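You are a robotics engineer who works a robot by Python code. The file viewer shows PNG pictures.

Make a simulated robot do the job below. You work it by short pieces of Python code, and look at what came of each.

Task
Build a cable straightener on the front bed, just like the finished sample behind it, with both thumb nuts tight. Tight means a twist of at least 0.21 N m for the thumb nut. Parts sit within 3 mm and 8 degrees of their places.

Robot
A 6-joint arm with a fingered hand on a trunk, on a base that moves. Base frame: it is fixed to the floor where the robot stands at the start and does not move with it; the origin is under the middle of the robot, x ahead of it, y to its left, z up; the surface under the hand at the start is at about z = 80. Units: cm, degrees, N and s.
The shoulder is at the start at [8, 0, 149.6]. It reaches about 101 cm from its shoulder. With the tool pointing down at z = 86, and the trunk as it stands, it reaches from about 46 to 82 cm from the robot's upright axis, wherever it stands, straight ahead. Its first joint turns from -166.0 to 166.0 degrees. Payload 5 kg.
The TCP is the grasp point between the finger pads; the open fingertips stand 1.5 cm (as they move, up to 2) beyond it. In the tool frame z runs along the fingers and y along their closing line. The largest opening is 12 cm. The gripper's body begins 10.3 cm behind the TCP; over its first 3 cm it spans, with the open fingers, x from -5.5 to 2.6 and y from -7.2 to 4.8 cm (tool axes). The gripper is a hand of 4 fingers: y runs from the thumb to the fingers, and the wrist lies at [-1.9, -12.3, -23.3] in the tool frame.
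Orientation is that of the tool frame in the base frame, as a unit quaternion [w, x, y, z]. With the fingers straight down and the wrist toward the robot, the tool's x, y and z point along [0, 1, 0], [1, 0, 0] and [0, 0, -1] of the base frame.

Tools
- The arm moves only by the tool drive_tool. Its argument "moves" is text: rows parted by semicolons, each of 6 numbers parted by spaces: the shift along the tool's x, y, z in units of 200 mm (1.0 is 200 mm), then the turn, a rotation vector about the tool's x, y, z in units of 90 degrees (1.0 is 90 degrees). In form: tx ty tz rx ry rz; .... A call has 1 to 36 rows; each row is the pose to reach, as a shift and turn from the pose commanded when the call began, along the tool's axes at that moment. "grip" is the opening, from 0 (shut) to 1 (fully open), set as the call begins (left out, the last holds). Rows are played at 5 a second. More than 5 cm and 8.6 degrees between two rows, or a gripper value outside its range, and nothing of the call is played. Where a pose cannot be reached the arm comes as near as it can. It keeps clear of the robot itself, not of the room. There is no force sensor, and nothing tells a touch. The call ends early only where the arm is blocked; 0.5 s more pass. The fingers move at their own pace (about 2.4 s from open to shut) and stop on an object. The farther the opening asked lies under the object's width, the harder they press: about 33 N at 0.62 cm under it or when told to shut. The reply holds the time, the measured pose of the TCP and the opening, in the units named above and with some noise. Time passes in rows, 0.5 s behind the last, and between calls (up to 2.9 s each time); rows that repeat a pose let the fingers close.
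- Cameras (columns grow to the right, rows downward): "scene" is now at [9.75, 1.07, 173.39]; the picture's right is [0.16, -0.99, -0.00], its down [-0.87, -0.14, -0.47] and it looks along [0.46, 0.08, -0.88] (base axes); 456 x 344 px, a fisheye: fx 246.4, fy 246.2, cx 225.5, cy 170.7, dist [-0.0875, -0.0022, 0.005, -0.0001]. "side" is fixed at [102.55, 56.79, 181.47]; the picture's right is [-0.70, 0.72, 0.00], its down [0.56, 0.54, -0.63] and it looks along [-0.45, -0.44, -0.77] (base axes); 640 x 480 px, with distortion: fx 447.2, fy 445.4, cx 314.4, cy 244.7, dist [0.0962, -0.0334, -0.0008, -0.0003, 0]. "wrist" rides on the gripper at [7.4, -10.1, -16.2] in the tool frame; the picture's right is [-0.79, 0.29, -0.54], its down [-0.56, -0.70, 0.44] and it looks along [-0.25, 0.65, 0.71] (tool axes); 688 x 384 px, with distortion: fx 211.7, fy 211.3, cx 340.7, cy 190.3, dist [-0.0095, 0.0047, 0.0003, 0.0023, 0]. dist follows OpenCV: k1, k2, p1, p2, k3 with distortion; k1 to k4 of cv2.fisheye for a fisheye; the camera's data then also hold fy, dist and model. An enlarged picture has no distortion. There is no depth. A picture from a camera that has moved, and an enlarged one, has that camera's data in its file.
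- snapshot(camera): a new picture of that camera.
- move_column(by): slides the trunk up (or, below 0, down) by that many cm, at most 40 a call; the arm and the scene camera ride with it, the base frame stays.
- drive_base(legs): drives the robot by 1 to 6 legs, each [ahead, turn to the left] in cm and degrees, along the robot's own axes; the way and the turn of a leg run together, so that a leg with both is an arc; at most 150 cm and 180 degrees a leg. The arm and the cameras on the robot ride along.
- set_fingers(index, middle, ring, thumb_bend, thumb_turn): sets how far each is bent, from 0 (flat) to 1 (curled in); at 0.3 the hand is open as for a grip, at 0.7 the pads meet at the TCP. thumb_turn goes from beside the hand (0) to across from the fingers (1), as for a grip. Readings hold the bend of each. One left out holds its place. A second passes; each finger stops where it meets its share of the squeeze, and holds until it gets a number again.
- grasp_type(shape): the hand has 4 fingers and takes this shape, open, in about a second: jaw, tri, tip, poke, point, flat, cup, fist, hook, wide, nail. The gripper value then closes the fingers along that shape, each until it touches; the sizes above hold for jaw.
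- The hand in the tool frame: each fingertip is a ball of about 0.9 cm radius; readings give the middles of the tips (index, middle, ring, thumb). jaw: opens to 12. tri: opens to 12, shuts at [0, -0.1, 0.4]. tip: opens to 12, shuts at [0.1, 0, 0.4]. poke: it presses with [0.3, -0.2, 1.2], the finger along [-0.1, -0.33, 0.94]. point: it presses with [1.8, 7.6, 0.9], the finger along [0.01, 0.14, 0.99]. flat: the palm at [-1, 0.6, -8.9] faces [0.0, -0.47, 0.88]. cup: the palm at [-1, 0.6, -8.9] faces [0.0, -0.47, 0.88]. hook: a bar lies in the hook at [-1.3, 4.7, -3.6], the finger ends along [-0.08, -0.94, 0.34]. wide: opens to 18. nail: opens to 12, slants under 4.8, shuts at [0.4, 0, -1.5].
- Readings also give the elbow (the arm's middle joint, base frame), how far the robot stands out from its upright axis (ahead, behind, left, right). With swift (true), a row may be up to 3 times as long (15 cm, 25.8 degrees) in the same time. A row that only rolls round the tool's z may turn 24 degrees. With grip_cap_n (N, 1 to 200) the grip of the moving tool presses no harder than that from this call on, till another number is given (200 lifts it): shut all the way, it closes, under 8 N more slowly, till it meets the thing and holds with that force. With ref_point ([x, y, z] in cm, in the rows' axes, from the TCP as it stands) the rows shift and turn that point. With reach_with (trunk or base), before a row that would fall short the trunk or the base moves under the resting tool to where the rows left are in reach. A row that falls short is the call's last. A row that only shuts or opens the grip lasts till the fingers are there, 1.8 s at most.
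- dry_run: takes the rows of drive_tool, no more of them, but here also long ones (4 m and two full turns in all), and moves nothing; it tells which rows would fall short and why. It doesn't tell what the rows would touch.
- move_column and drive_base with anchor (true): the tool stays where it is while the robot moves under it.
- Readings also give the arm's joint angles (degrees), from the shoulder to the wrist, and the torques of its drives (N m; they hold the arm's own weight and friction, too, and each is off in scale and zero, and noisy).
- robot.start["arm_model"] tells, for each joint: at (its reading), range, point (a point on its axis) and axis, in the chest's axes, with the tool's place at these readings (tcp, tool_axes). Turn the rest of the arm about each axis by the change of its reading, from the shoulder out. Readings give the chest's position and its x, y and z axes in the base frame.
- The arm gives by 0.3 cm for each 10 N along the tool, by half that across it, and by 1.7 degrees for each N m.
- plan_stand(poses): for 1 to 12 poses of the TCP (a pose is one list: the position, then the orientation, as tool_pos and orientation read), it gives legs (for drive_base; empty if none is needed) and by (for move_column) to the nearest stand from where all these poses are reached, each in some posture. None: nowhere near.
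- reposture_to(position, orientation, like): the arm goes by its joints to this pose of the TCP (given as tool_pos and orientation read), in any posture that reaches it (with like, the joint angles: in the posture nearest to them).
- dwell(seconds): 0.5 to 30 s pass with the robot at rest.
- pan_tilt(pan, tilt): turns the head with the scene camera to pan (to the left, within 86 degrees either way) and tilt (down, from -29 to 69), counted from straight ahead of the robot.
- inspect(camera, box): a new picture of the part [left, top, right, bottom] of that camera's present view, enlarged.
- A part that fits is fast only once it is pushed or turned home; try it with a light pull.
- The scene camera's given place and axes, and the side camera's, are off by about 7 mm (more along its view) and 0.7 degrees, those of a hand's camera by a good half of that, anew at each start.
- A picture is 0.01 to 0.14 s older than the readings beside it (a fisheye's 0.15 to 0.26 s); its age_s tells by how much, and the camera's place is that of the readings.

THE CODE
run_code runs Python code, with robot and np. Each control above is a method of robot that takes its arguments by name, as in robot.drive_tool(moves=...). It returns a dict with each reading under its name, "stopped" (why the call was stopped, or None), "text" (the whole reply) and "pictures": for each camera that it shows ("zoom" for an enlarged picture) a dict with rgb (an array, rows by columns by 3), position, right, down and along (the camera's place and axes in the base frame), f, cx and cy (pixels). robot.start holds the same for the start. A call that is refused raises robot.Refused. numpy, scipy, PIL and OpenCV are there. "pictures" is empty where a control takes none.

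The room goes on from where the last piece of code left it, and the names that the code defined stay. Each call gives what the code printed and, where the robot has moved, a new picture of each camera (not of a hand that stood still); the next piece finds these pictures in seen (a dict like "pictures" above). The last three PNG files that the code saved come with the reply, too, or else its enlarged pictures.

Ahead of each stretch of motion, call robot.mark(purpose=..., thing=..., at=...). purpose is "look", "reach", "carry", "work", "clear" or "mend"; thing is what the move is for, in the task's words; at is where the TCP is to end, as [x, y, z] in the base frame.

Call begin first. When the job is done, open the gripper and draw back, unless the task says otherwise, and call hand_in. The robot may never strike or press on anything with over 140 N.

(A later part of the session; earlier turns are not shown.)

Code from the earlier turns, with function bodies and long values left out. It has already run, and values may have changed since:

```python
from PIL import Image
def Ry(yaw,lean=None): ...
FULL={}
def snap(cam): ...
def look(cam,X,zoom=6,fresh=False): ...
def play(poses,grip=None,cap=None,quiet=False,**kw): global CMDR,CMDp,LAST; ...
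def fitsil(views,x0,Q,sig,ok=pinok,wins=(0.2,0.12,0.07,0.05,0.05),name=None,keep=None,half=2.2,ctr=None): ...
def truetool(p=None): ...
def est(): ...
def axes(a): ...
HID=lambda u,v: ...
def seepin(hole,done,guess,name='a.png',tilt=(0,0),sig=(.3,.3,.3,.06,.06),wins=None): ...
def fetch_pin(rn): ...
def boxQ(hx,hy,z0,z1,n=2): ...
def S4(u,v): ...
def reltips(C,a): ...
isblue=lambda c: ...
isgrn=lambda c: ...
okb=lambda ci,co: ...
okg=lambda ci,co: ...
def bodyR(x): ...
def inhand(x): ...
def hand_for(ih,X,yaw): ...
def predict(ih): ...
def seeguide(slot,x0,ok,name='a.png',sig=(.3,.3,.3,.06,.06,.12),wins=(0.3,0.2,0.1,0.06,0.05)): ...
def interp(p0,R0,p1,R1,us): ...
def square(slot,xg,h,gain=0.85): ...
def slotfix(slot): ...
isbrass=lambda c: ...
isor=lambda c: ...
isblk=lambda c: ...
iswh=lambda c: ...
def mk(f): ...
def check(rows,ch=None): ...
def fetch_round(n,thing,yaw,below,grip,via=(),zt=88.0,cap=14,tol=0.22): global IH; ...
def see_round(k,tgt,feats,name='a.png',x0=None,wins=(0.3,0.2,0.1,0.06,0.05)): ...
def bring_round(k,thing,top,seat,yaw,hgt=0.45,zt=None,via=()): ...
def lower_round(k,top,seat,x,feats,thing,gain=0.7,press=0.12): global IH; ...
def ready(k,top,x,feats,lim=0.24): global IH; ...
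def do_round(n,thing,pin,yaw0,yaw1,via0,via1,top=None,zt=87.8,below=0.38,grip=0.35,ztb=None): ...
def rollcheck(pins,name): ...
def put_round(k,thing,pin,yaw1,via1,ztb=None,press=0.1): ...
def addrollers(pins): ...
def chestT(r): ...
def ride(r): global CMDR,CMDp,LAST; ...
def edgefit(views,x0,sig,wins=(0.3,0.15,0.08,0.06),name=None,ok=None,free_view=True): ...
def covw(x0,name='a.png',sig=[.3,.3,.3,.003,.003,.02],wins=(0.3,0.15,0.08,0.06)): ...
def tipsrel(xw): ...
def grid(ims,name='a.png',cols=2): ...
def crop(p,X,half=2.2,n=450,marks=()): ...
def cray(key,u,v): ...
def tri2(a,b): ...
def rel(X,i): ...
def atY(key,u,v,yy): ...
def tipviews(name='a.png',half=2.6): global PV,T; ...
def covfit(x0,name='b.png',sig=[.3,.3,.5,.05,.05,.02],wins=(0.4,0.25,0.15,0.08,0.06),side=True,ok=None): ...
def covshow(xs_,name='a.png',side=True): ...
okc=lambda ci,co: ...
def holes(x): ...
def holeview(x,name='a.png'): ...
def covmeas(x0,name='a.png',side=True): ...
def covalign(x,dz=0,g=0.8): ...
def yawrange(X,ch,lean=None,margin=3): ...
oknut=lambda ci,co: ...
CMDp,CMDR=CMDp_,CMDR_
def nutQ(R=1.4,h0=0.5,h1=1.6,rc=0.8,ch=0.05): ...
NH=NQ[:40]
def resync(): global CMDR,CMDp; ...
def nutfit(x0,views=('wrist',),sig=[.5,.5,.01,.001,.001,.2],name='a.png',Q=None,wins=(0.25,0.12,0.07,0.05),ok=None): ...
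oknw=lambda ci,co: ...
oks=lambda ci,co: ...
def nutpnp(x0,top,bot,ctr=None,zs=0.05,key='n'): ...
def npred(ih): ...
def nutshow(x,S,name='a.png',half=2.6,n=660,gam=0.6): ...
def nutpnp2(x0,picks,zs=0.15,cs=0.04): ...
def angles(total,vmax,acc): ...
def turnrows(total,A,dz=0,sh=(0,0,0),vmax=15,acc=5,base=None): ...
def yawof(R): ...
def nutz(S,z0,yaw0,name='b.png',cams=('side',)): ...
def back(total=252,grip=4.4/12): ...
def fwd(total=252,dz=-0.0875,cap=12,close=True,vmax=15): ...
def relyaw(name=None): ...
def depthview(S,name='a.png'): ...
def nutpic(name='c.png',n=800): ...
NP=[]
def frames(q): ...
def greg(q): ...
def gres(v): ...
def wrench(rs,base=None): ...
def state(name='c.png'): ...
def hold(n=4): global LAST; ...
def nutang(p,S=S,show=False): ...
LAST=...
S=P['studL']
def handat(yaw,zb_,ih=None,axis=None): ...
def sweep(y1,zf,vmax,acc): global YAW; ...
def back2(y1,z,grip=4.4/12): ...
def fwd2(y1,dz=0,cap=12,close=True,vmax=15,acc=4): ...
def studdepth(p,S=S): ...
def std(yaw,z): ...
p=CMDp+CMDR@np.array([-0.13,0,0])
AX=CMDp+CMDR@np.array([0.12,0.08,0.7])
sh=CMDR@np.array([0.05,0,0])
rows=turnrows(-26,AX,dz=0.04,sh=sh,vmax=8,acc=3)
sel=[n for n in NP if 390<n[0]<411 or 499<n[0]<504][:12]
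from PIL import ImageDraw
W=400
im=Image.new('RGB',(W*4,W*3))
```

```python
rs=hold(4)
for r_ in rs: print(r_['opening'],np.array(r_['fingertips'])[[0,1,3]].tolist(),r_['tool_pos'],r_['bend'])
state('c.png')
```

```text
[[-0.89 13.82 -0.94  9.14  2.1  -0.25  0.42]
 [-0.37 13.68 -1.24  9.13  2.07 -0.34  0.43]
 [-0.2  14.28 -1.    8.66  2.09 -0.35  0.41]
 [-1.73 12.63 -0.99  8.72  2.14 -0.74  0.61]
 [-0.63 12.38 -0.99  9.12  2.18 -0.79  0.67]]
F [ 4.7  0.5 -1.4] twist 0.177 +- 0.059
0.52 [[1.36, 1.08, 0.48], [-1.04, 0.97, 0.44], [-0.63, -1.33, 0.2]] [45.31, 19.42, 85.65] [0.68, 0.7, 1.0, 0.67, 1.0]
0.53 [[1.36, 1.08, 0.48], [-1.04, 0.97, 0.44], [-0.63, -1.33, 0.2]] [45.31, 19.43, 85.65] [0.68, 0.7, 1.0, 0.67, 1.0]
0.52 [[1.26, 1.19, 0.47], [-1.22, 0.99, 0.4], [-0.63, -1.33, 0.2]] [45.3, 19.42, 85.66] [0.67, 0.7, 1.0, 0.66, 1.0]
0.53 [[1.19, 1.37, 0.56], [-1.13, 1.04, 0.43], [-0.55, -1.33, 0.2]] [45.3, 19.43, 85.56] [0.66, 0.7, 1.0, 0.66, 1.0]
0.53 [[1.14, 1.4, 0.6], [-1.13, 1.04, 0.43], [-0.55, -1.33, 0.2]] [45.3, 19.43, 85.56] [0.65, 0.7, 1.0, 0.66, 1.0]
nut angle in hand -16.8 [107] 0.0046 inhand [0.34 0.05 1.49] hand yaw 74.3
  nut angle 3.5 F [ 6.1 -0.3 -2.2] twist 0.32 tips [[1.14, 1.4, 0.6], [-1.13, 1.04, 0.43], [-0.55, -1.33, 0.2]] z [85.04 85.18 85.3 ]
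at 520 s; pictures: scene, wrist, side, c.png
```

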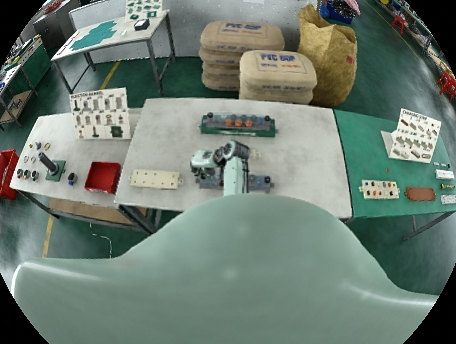

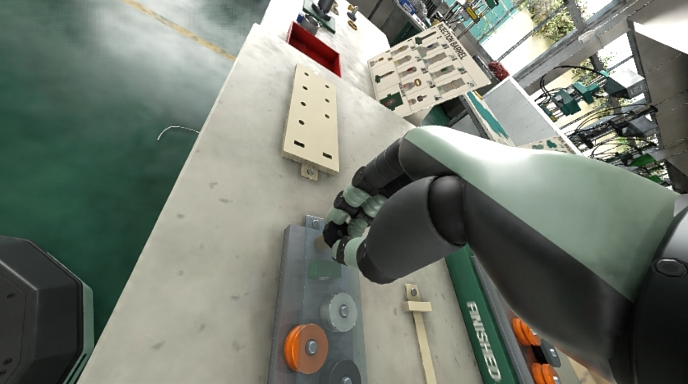

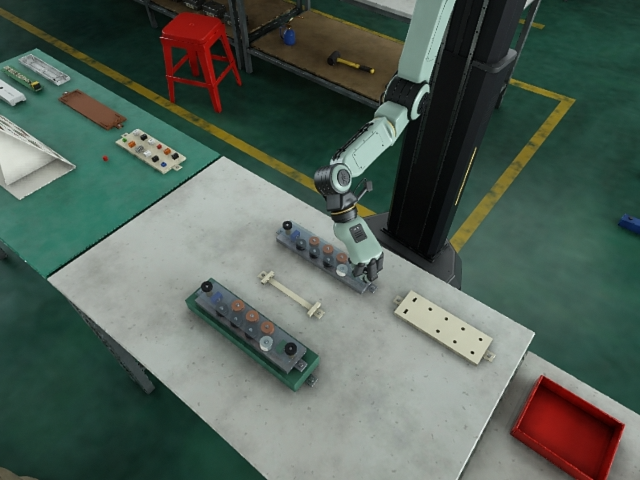

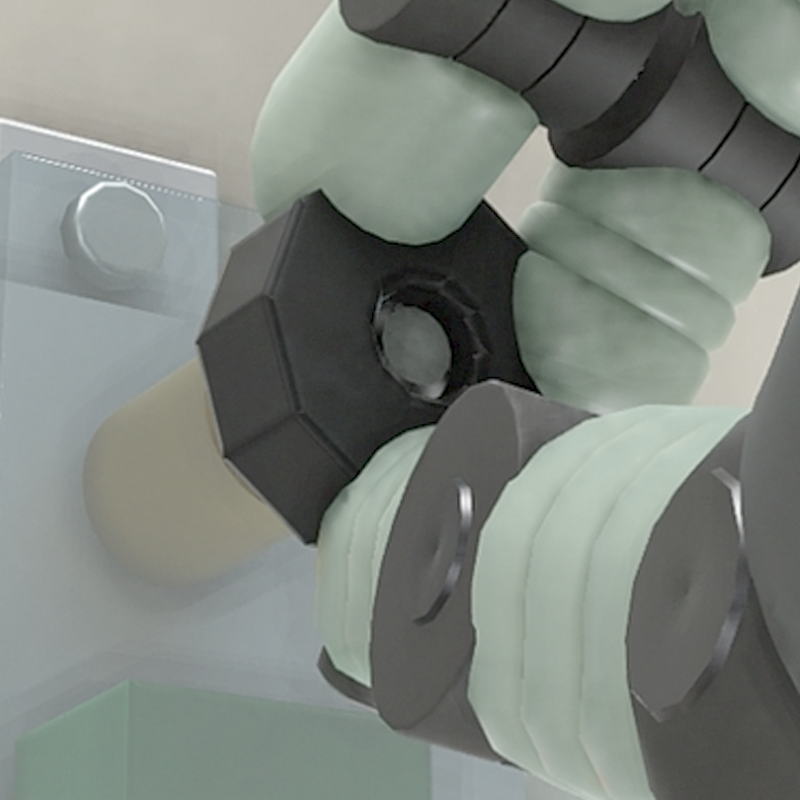

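```python
rows=turnrows(-16,AX,vmax=5,acc=2.5); print(len(rows),check(rows))
play(rows)
state('c.png'); print(LAST['bend'])
```

```text
5 (np.float64(0.0), array([-10.,   4.,  83.,  32., -74., -69.]), array([ -8.,   8.,  88.,  37., -66., -54.]))
t 521.0 pos [45.18, 18.96, 85.73] err [ 0.22 -0.56 -0.01] rot [-0.13 -0.11 -0.41] open 0.36 tips [1.22, 1.57, 0.57] [0.02, -1.32, 0.26] tq [-4.75, 10.79, -0.78, 9.79, 2.89, -0.22, 0.41]
nut angle in hand 4.7 [107] 0.0216 inhand [0.04 0.46 1.81] hand yaw 57.5
  nut angle 8.2 F [7.5 4.5 1.6] twist -0.14 tips [[1.22, 1.57, 0.57], [-1.4, -0.46, -0.34], [0.02, -1.32, 0.26]] z [85.31 86.11 85.46]
[0.63, 0.75, 1.0, 0.67, 1.0]
at 521 s; pictures: scene, wrist, side, c.png
```

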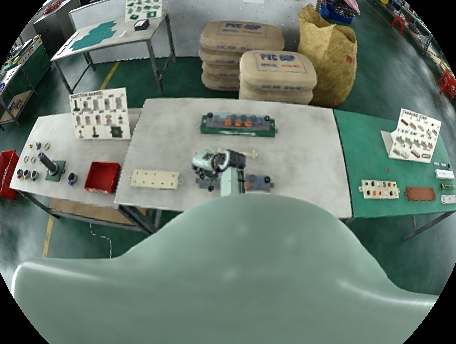

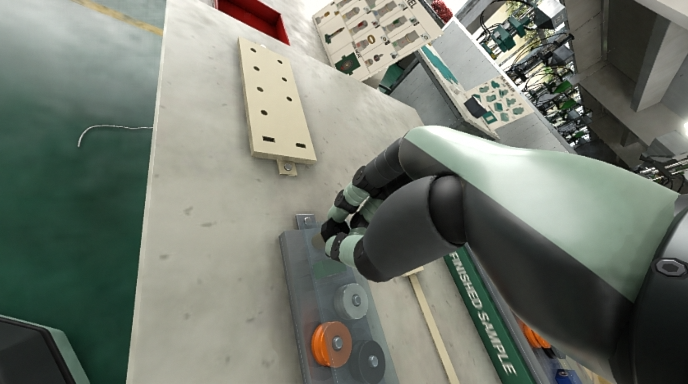

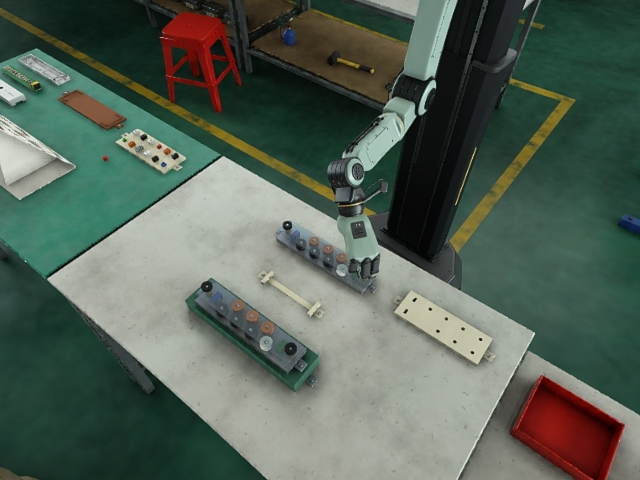

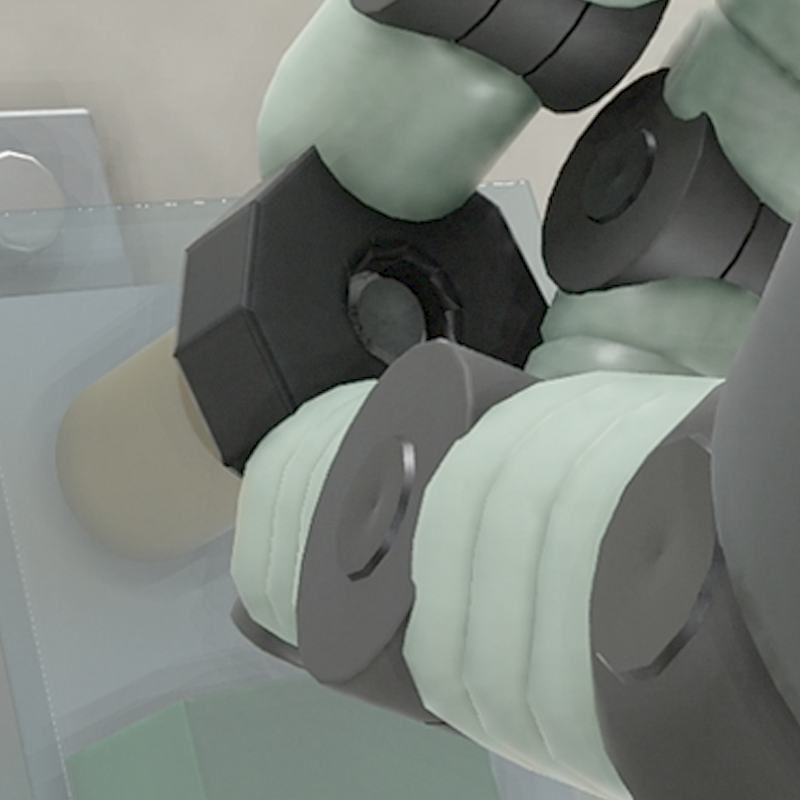

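```python
def relyaw(name=None,X=None):
    snap('wrist'); t_,R_=truetool(); hy=yawof(R_); best=None
    Xs=[np.array([S[0],S[1],84.15])+d for d in (np.zeros(3),R_@[0.15,0,0],R_@[-0.15,0,0],R_@[0,0.15,0],R_@[0,-0.15,0])]
    vw=[look('wrist',Xs[0]+[0,0,.8],6)]
    for X in Xs:
      for d in (-15,-8,0,8,15):
        x,sd,nn,e=fitsil(vw,[*X,0,0,np.radians((hy-126+d+18)%36-18)],NH,[.3,.3,.02,.005,.005,.3],ok=oknw,wins=(0.25,0.12,0.07,0.05))
        sc=e*100/max(nn[0],1)**2
        if best is None or sc<best[0]: best=(sc,x,nn,e)
    x=best[1]
    if name: fitsil(vw,x,NH,[.3,.3,.02,.005,.005,.3],ok=oknw,wins=(0.05,),name=name,half=2.6)
    ry=(np.degrees(x[5])-(hy-126)+18)%36-18; print('nut angle in hand',round(ry,1),best[2],round(best[3],4),'inhand',np.round(inhand(x)[0],2),'hand yaw',round(hy,1),'abs',round((np.degrees(x[5])+18)%36-18,1),np.round(x[:3],2)); return ry
relyaw('b.png')
```

```text
nut angle in hand -4.4 [104] 0.0072 inhand [0.51 0.24 1.66] hand yaw 57.5 abs -0.9 [45.12 19.61 84.15]
at 521 s; pictures: b.png
```

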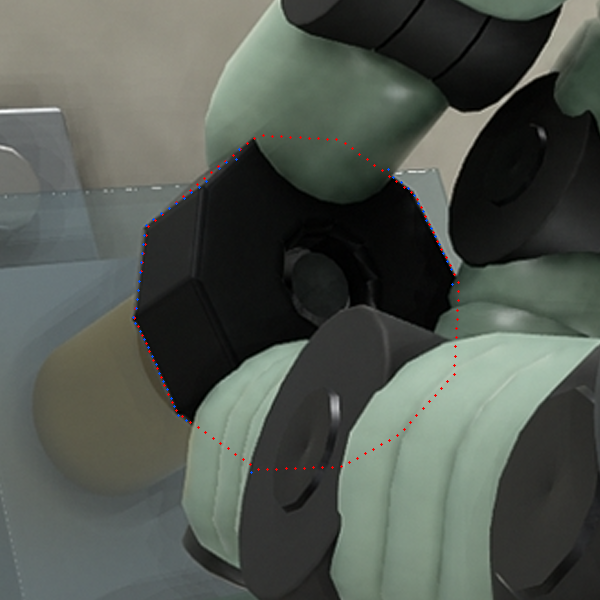

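```python
robot.mark(purpose='mend',thing='left thumb nut',at=[45.1,19.6,85.8])
LAST=robot.set_fingers(index=0.56,thumb_bend=0.56); FULL.clear()
print(LAST['opening'],LAST['tool_pos'],LAST['fingertips'],LAST['bend'],np.round(wrench(LAST)[0],2))
relyaw(); nutpic('c.png')
```

```text
4.67 [45.33, 19.28, 85.79] [[0.83, 3.06, 0.54], [-1.32, -0.61, -0.35], [-3.31, -0.48, -7.78], [-0.19, -3.19, 0.28]] [0.56, 0.75, 1.0, 0.58, 1.0] [ 6.55  1.49  0.98 -0.   -0.    0.03]
nut angle in hand -3.9 [185] 0.0039 inhand [0.44 0.17 1.75] hand yaw 57.6 abs -0.3 [45.13 19.76 84.15]
at 522 s; pictures: scene, wrist, side, c.png
```

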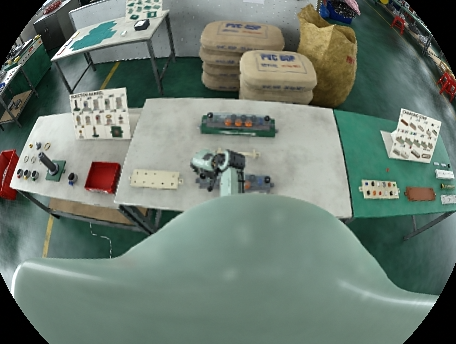

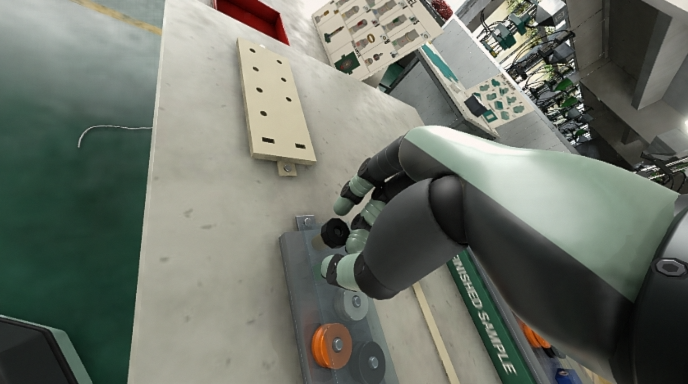

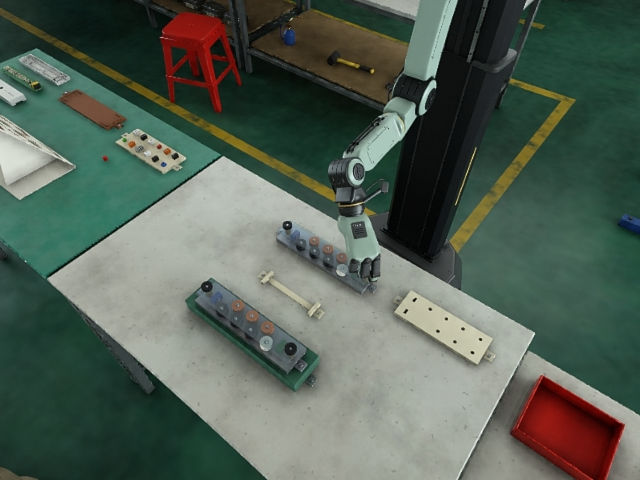

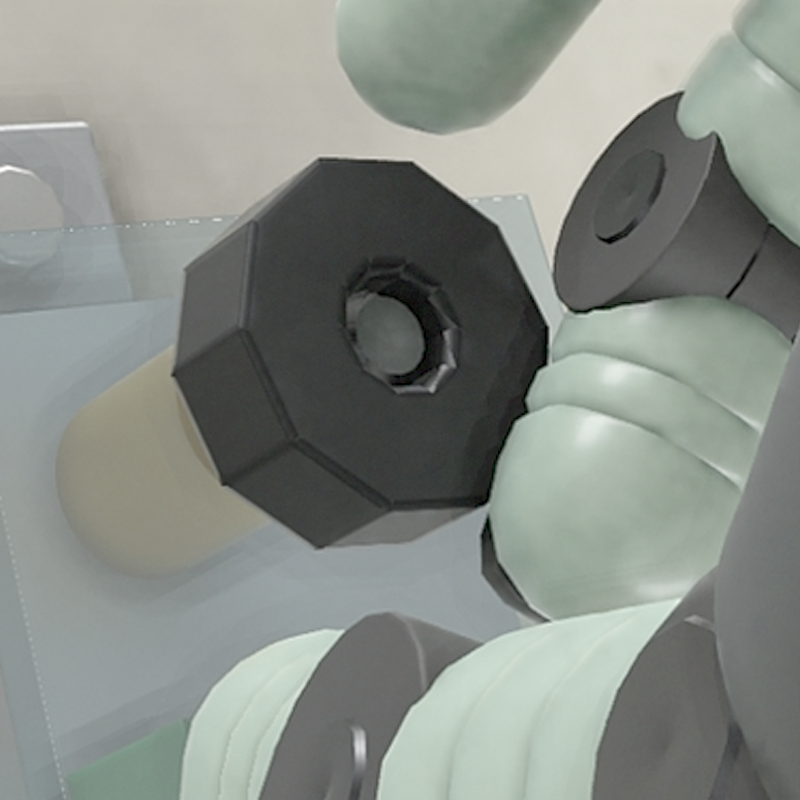

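```python
YAW=yawof(CMDR); XO=-0.04; OFF=np.array([0.15,-0.08,-0.05])
p1=CMDp+CMDR@np.array([-0.4,0,0]); p1[2]=CMDp[2]+0.6
CMDp0=CMDp.copy()
rows=[(p1,CMDR)]
CMDp=p1.copy()
rows+=sweep(112,lambda w:np.interp(w,[0,0.15,0.55,1],[86.3,86.6,86.5,85.72]),14,5)
CMDp=CMDp0
for p,R in rows: print(np.round(p,2),round(yawof(R),1))
print(check(rows))
play(rows,grip=4.0/12,cap=200)
print(LAST['shape'],LAST['fingertips']); state('c.png')
```

```text
[45.3  19.31 86.34] 58.0
[45.23 19.35 86.52] 62.7
[45.09 19.43 86.62] 72.0
[44.89 19.54 86.56] 85.0
[44.92 19.54 86.22] 98.0
[44.94 19.53 85.92] 107.3
[44.95 19.53 85.77] 112.0
(np.float64(0.0), array([ -10.,    4.,   61.,   32.,  -94., -104.]), array([ -8.,  23.,  88.,  40., -67., -54.]))
Traceback (most recent call last):
  File "code194", line 10, in <module>
    play(rows,grip=4.0/12,cap=200)
    ~~~~^^^^^^^^^^^^^^^^^^^^^^^^^^
  File "code15", line 50, in play
    r=robot.drive_tool(**a); LAST=r; FULL.clear()
Refused: row 4 steps farther than a row can; nothing moved
at 522 s; pictures: scene, wrist, side
```

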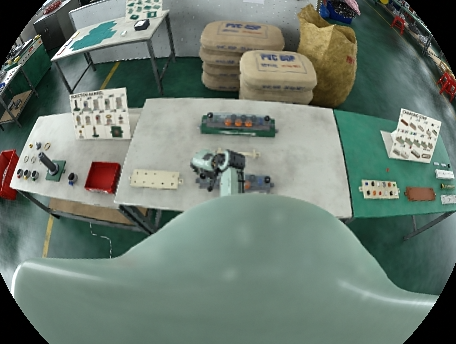

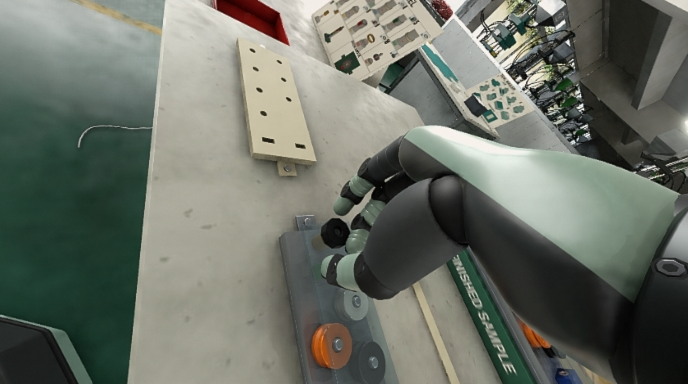

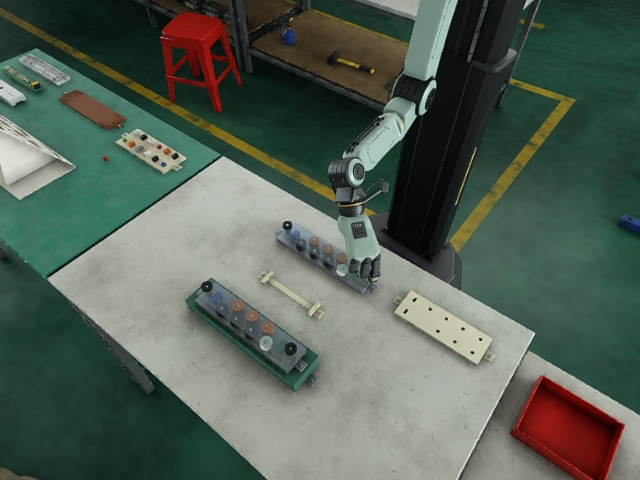

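```python
YAW=yawof(CMDR)
CMDp0=CMDp.copy(); rows=[(p1,CMDR)]; CMDp=p1.copy()
rows+=sweep(112,lambda w:np.interp(w,[0,0.15,0.55,1],[86.3,86.6,86.5,85.72]),8,4)
CMDp=CMDp0
print([round(yawof(R),1) for p,R in rows])
play(rows,grip=4.0/12,cap=200)
print(LAST['shape'],LAST['fingertips']); state('c.png')
```

```text
[np.float64(58.0), np.float64(61.9), np.float64(69.2), np.float64(77.1), np.float64(85.0), np.float64(92.9), np.float64(100.8), np.float64(108.1), np.float64(112.0)]
t 524.6 pos [45.02, 19.6, 85.8] err [0.07 0.07 0.03] rot [-0.18  0.05 -0.32] open 4.13 tips [1.16, 2.88, 0.45] [0.11, -3.02, 0.28] tq [0.08, 17.55, -0.7, 8.0, 1.28, -0.13, 0.09]
tri [[1.16, 2.88, 0.45], [-1.11, 2.88, 0.45], [-3.27, -0.78, -6.59], [0.11, -3.02, 0.28]]
nut angle in hand 15.8 [225] 0.0042 inhand [0.   0.   1.71] hand yaw 111.7 abs 1.5 [45.08 19.65 84.15]
  nut angle 1.5 F [0.1 1.1 3.5] twist -0.02 tips [[1.16, 2.88, 0.45], [-1.11, 2.88, 0.45], [0.11, -3.02, 0.28]] z [85.56 85.56 85.41]
at 525 s; pictures: scene, wrist, side, c.png
```

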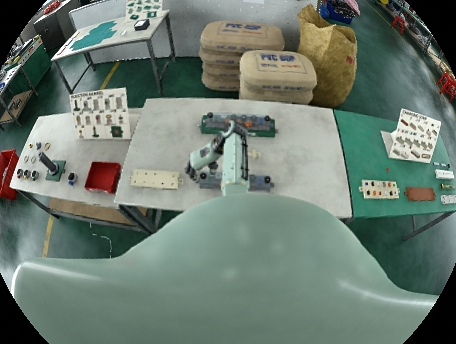

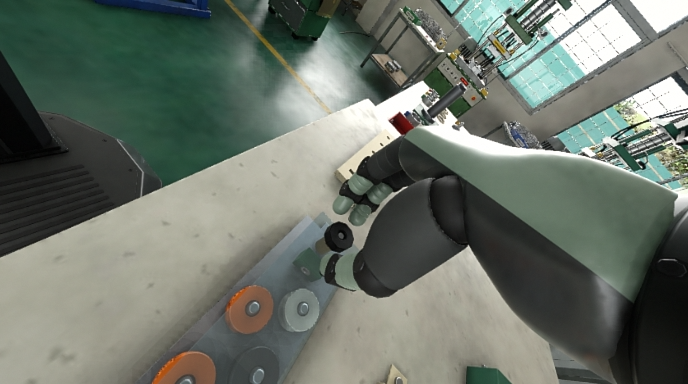

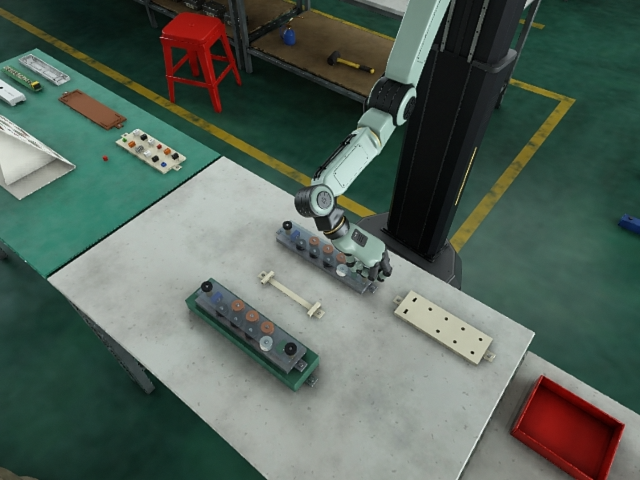

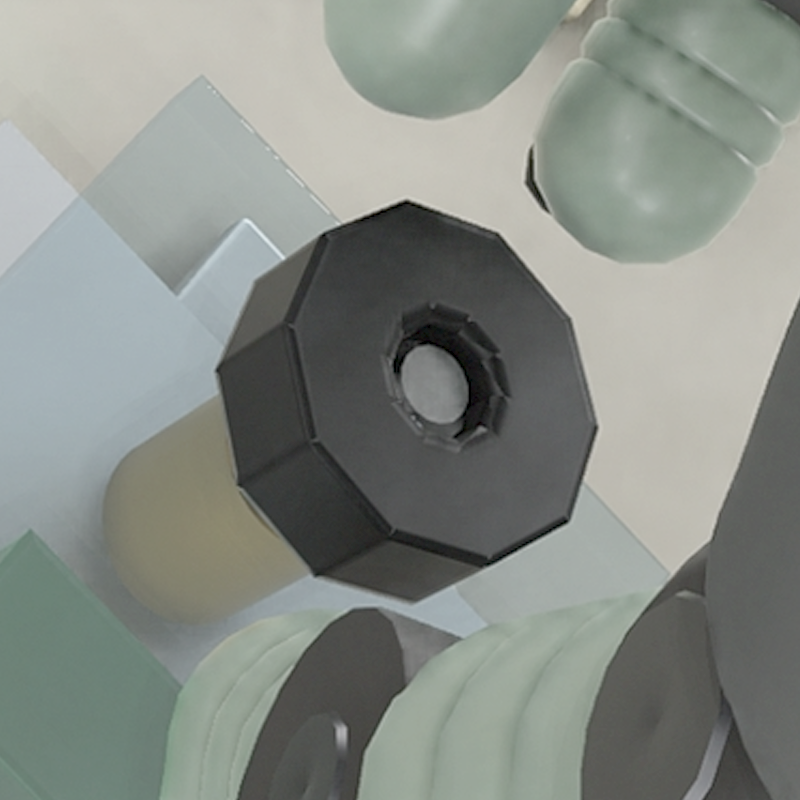

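```python
robot.mark(purpose='work',thing='left thumb nut',at=[45.1,19.6,85.7])
play([(CMDp,CMDR)],grip=0.95/12)
state('c.png'); print(LAST['bend'])
```

```text
t 526.1 pos [45.03, 19.28, 85.72] err [ 0.08 -0.25 -0.05] rot [-0.09  0.19 -0.32] open 1.42 tips [1.09, 1.18, 0.32] [-0.13, -1.4, 0.2] tq [-2.04, 19.0, -1.19, 8.52, 2.67, -0.32, 0.2]
nut angle in hand 14.6 [68] 0.0035 inhand [0.04 0.08 1.41] hand yaw 111.6 abs 0.2 [45.01 19.53 84.15]
  nut angle 0.2 F [-0.5  5.5  0.4] twist 0.02 tips [[1.09, 1.18, 0.32], [-1.3, 1.39, 0.44], [-0.13, -1.4, 0.2]] z [85.3  85.19 85.28]
[0.7, 0.68, 0.99, 0.65, 1.0]
at 526 s; pictures: scene, wrist, side, c.png
```

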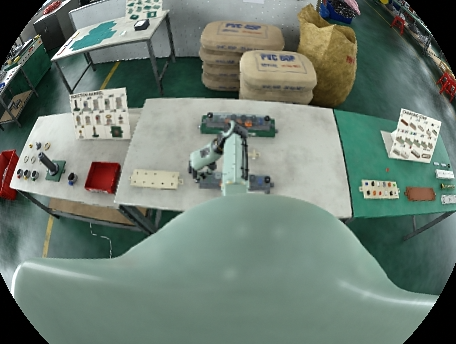

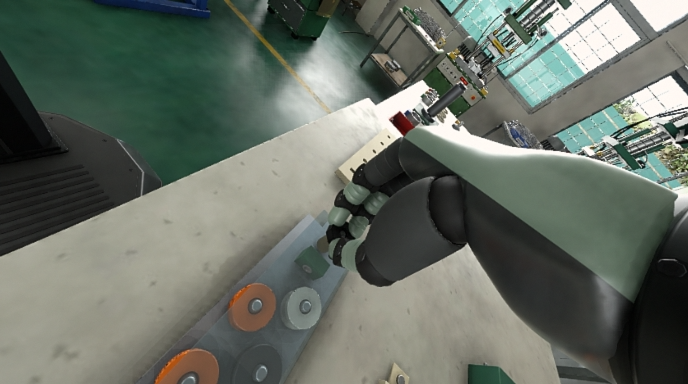

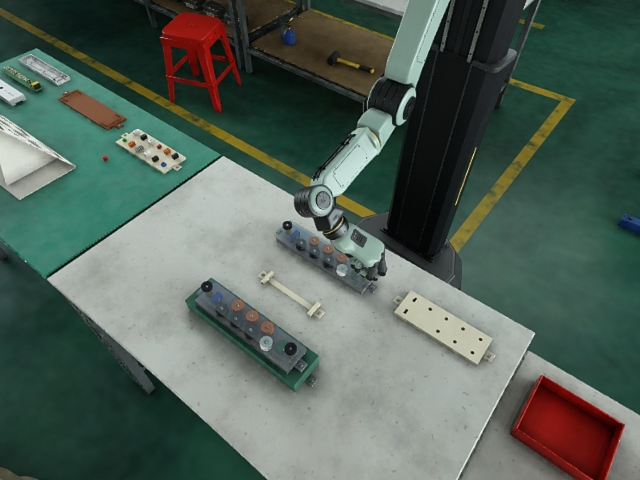

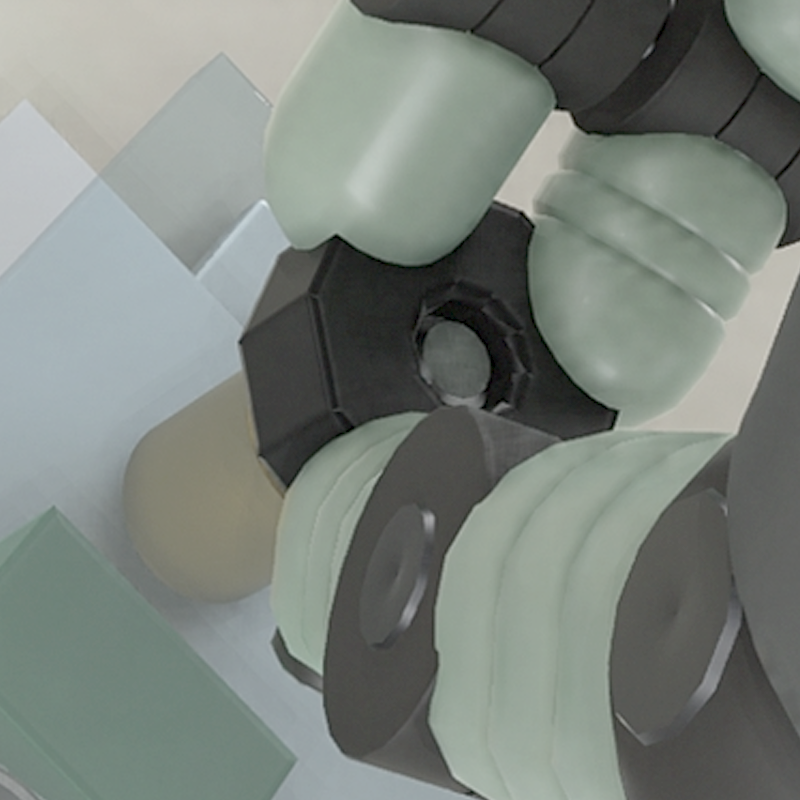

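```python
AX=CMDp+CMDR@np.array([-0.05,0.06,0.7])
sh=Ry(98)@np.array([0.10,0,0]); sh[2]=0
rows=turnrows(-24,AX,dz=-0.02,sh=sh,vmax=6,acc=2.5); print(len(rows),check(rows))
play(rows,cap=24); AX=AX+sh
state('c.png'); print(LAST['bend'])
```

```text
6 (np.float64(0.0), array([  -8.,   14.,   62.,   39.,  -93., -102.]), array([ -7.,  22.,  75.,  40., -83., -84.]))
t 527.8 pos [44.91, 19.6, 85.84] err [0.1  0.07 0.09] rot [-0.44  0.3  -0.4 ] open 0.93 tips [1.08, 1.27, 0.54] [-0.17, -1.8, 0.44] tq [0.18, 15.49, -1.29, 8.92, 1.44, 0.06, 0.14]
nut angle in hand -16.2 [84] 0.0028 inhand [-0.05 -0.09  1.54] hand yaw 87.6 abs 17.4 [44.84 19.51 84.15]
  nut angle 17.4 F [0.8 0.4 1.4] twist -0.02 tips [[1.08, 1.27, 0.54], [-1.13, 1.41, 0.5], [-0.17, -1.8, 0.44]] z [85.22 85.25 85.16]
[0.67, 0.66, 0.99, 0.66, 1.0]
at 528 s; pictures: scene, wrist, side, c.png
```

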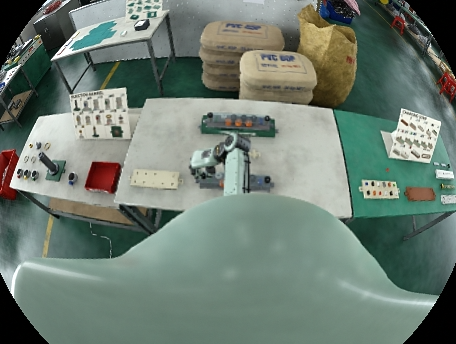

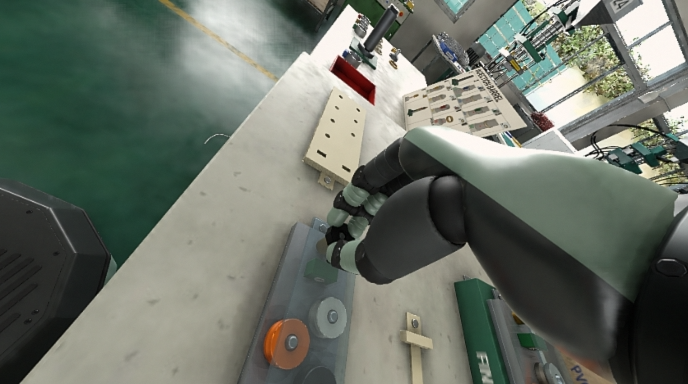

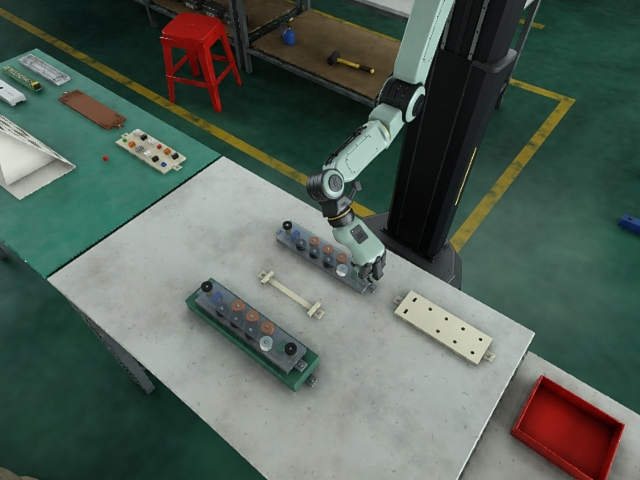

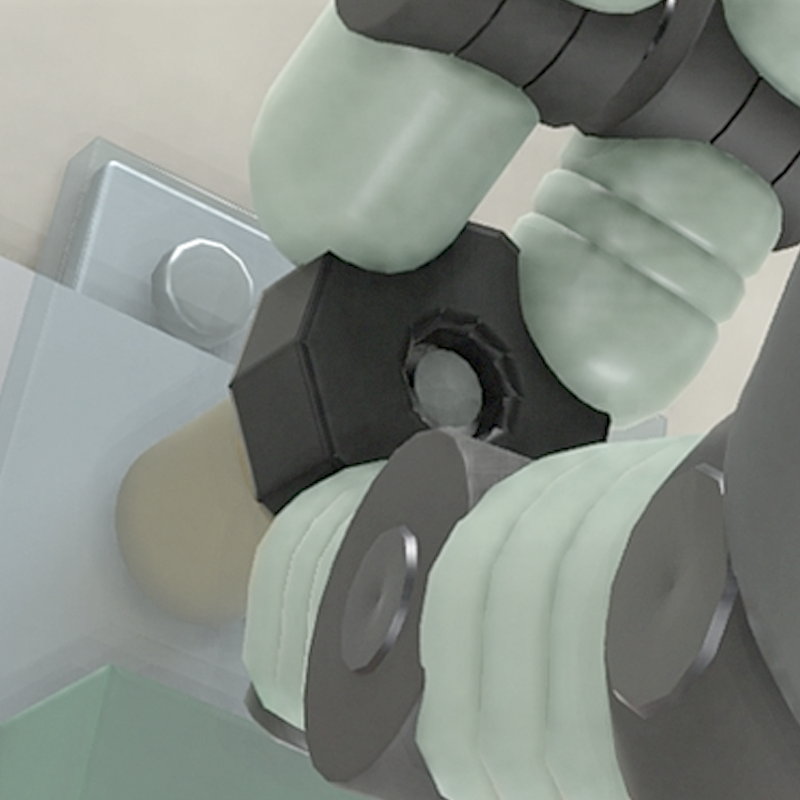

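```python
rows=turnrows(-30,AX,vmax=7,acc=3); print(len(rows),check(rows))
play(rows)
state('c.png'); print(LAST['bend'])
```

```text
6 (np.float64(0.0), array([-10.,   4.,  76.,  32., -81., -81.]), array([ -7.,  13.,  88.,  40., -66., -54.]))
t 529.5 pos [44.99, 19.4, 85.72] err [ 0.22 -0.17 -0.03] rot [-0.    0.33 -0.4 ] open 0.87 tips [1.14, 1.37, 0.5] [0.14, -1.69, 0.33] tq [0.05, 11.54, -1.03, 9.82, 1.29, 0.48, 0.23]
nut angle in hand 5.2 [73] 0.0047 inhand [0.07 0.03 1.65] hand yaw 57.5 abs 8.7 [44.97 19.6  84.16]
  nut angle 8.7 F [ 1.7 -0.5  0.6] twist 0.05 tips [[1.14, 1.37, 0.5], [-1.18, 1.26, 0.48], [0.14, -1.69, 0.33]] z [85.38 85.38 85.38]
[0.66, 0.67, 1.0, 0.66, 1.0]
at 530 s; pictures: scene, wrist, side, c.png
```

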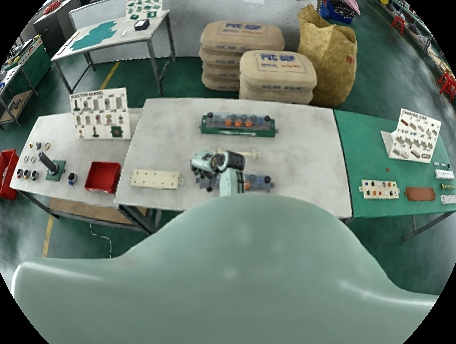

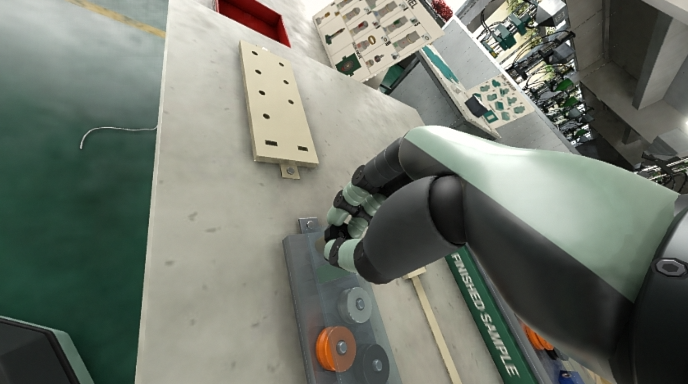

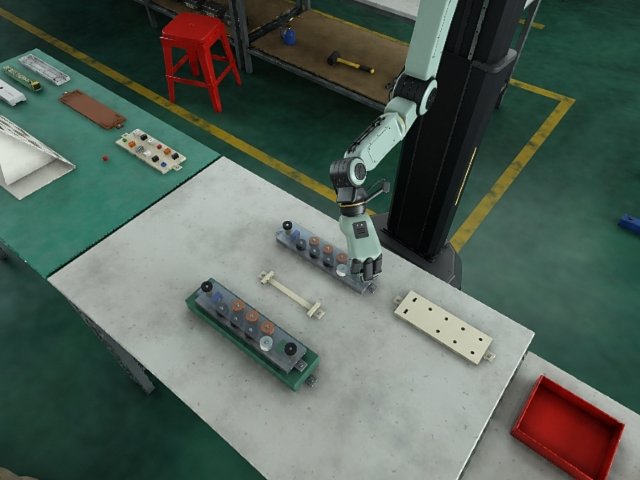

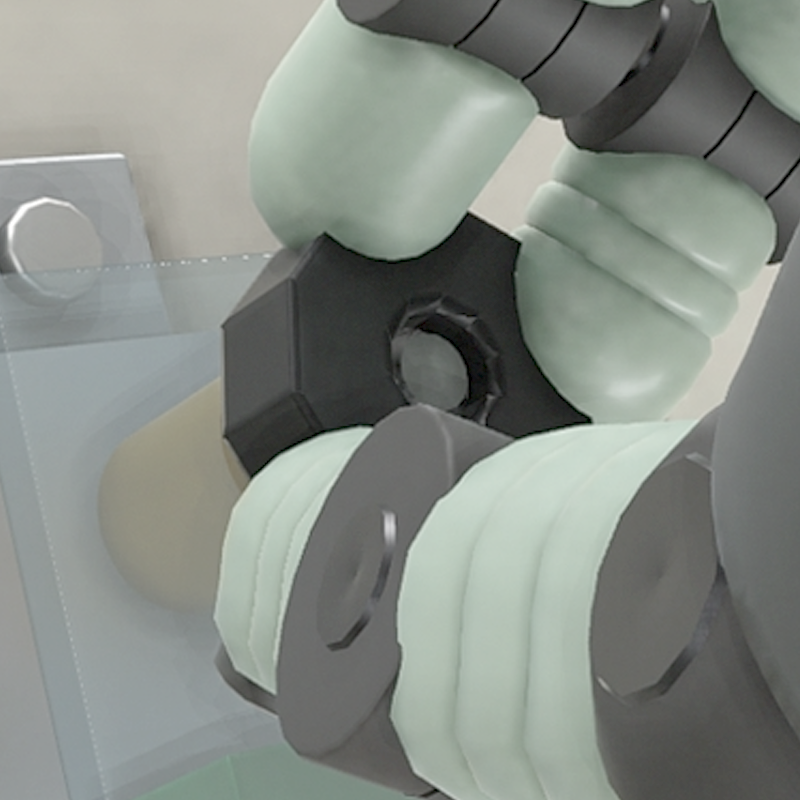

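```python
sel=[n for n in NP if round(n[0],1) in (378.6,406.6,413.0,480.0,485.7,493.8,509.1,514.9) or n[0]>521.5]
print([n[0] for n in sel])
W=400; im=Image.new('RGB',(W*4,W*4))
for i,n in enumerate(sel[:16]):
    t=Image.fromarray(n[1]).crop((310,240,570,500)).resize((W,W),Image.LANCZOS); ImageDraw.Draw(t).text((5,5),str(n[0]),fill=(255,0,0)); im.paste(t,(W*(i%4),W*(i//4)))
im.save('a.png')
```

```text
[378.6, 406.6, 413.0, 480.0, 485.7, 493.8, 509.1, 514.9, 522.3, 524.6, 526.1, 527.8, 529.5]
at 530 s; pictures: a.png
```

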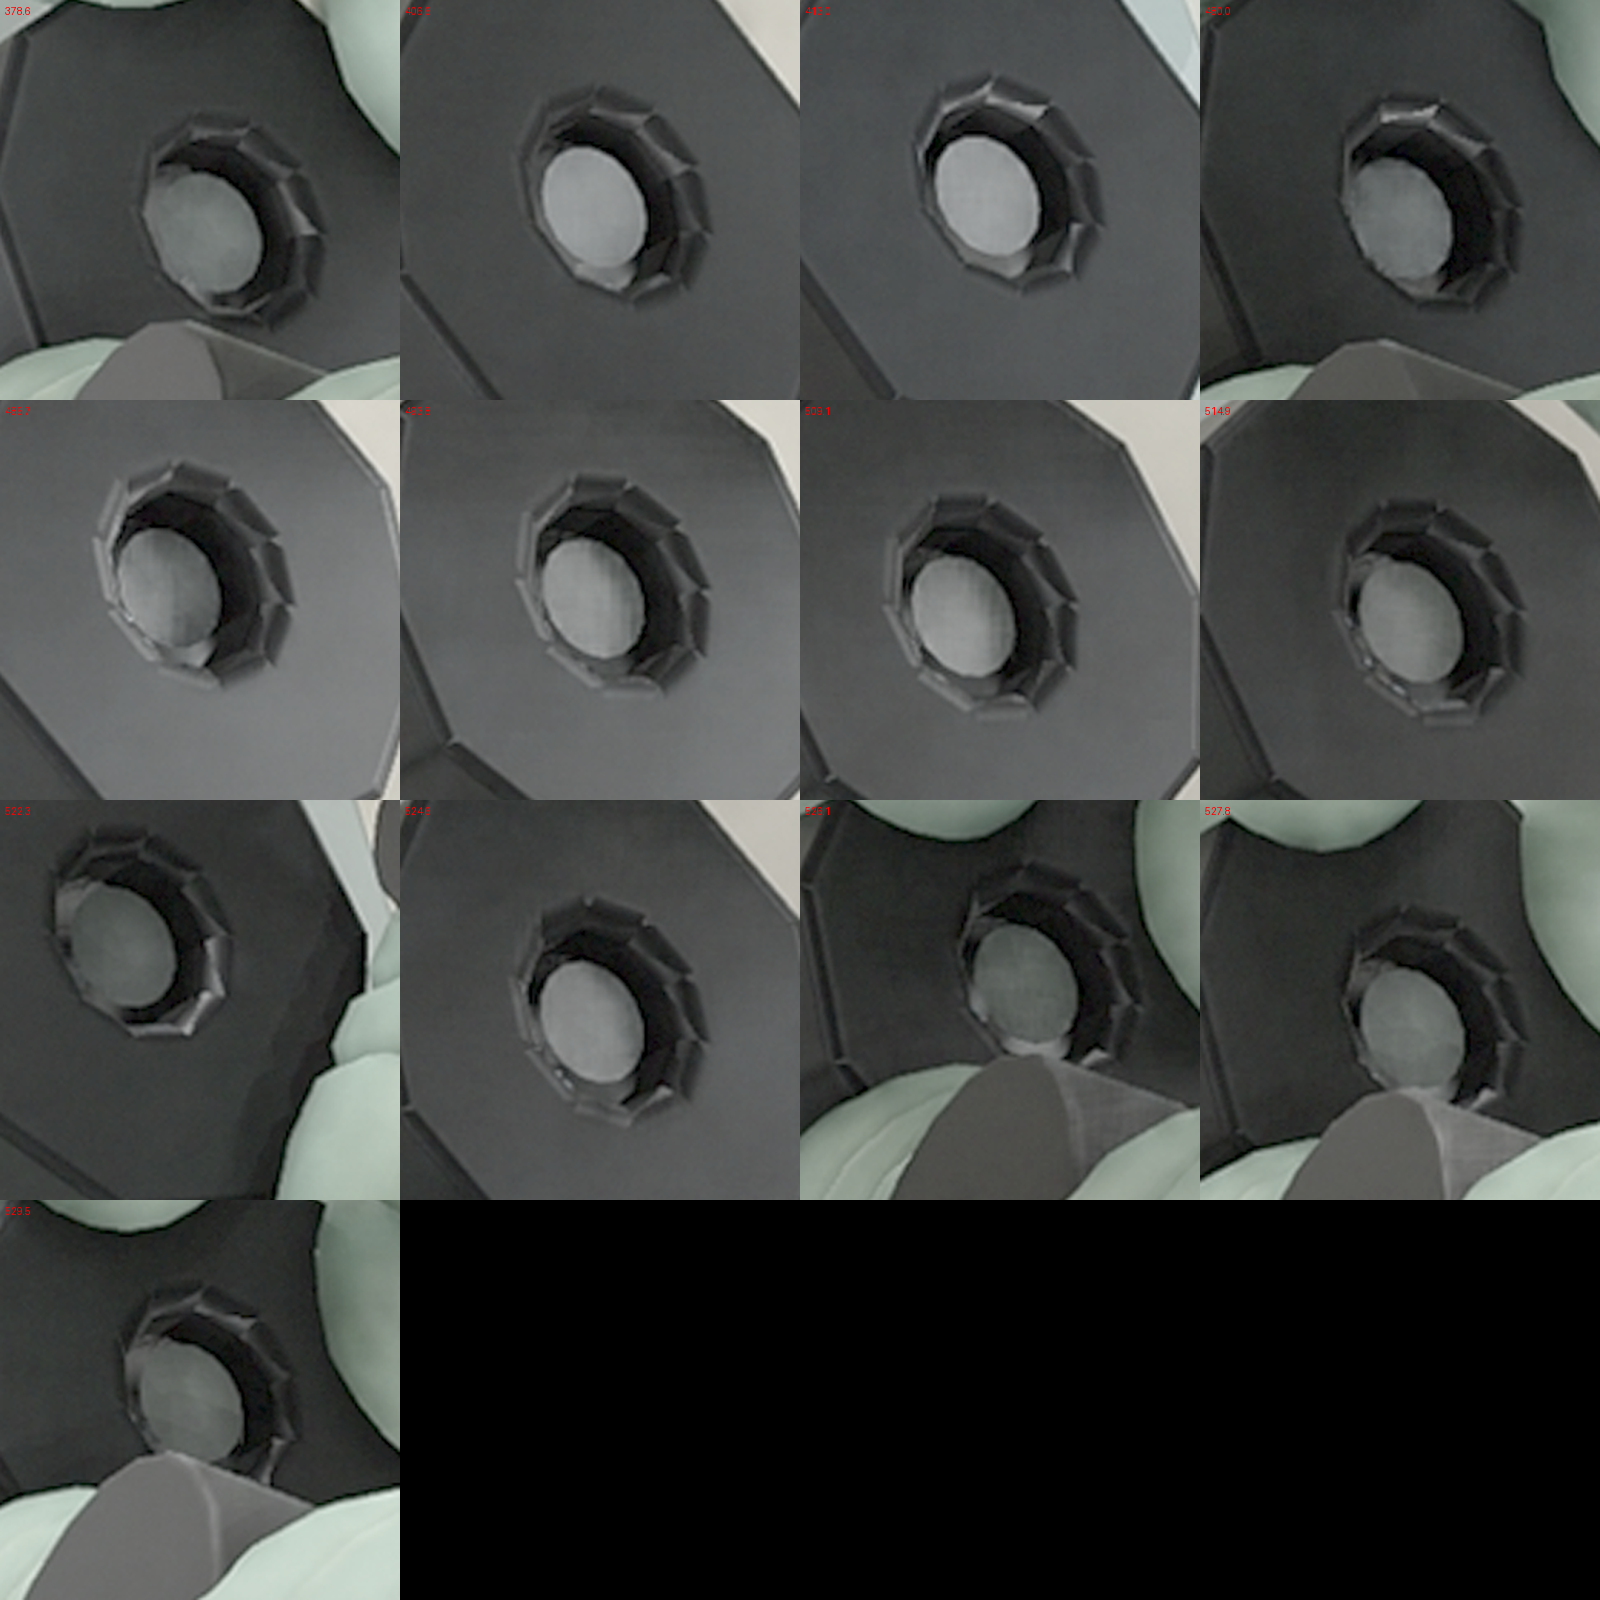

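```python
rows=turnrows(-30,AX,vmax=7,acc=3); print(len(rows),check(rows))
play(rows)
state('c.png'); print(LAST['bend'])
```

```text
6 (np.float64(0.0), array([-19.,  -2.,  89.,   8., -64., -51.]), array([-11.,   3.,  95.,  30., -53., -12.]))
t 531.2 pos [44.96, 19.65, 85.71] err [ 0.21  0.02 -0.04] rot [-0.15  0.41 -0.  ] open 0.92 tips [1.11, 1.19, 0.51] [-0.18, -1.79, 0.44] tq [0.89, 10.18, -0.3, 9.42, 0.15, 1.3, 0.13]
nut angle in hand -4.9 [79] 0.0063 inhand [-0.01 -0.07  1.58] hand yaw 27.8 abs 4.9 [45.03 19.61 84.15]
  nut angle 4.9 F [-0.5  0.3  2.7] twist 0.06 tips [[1.11, 1.19, 0.51], [-1.09, 1.31, 0.46], [-0.18, -1.79, 0.44]] z [85.29 85.34 85.21]
[0.68, 0.67, 1.0, 0.66, 1.0]
at 531 s; pictures: scene, wrist, side, c.png
```

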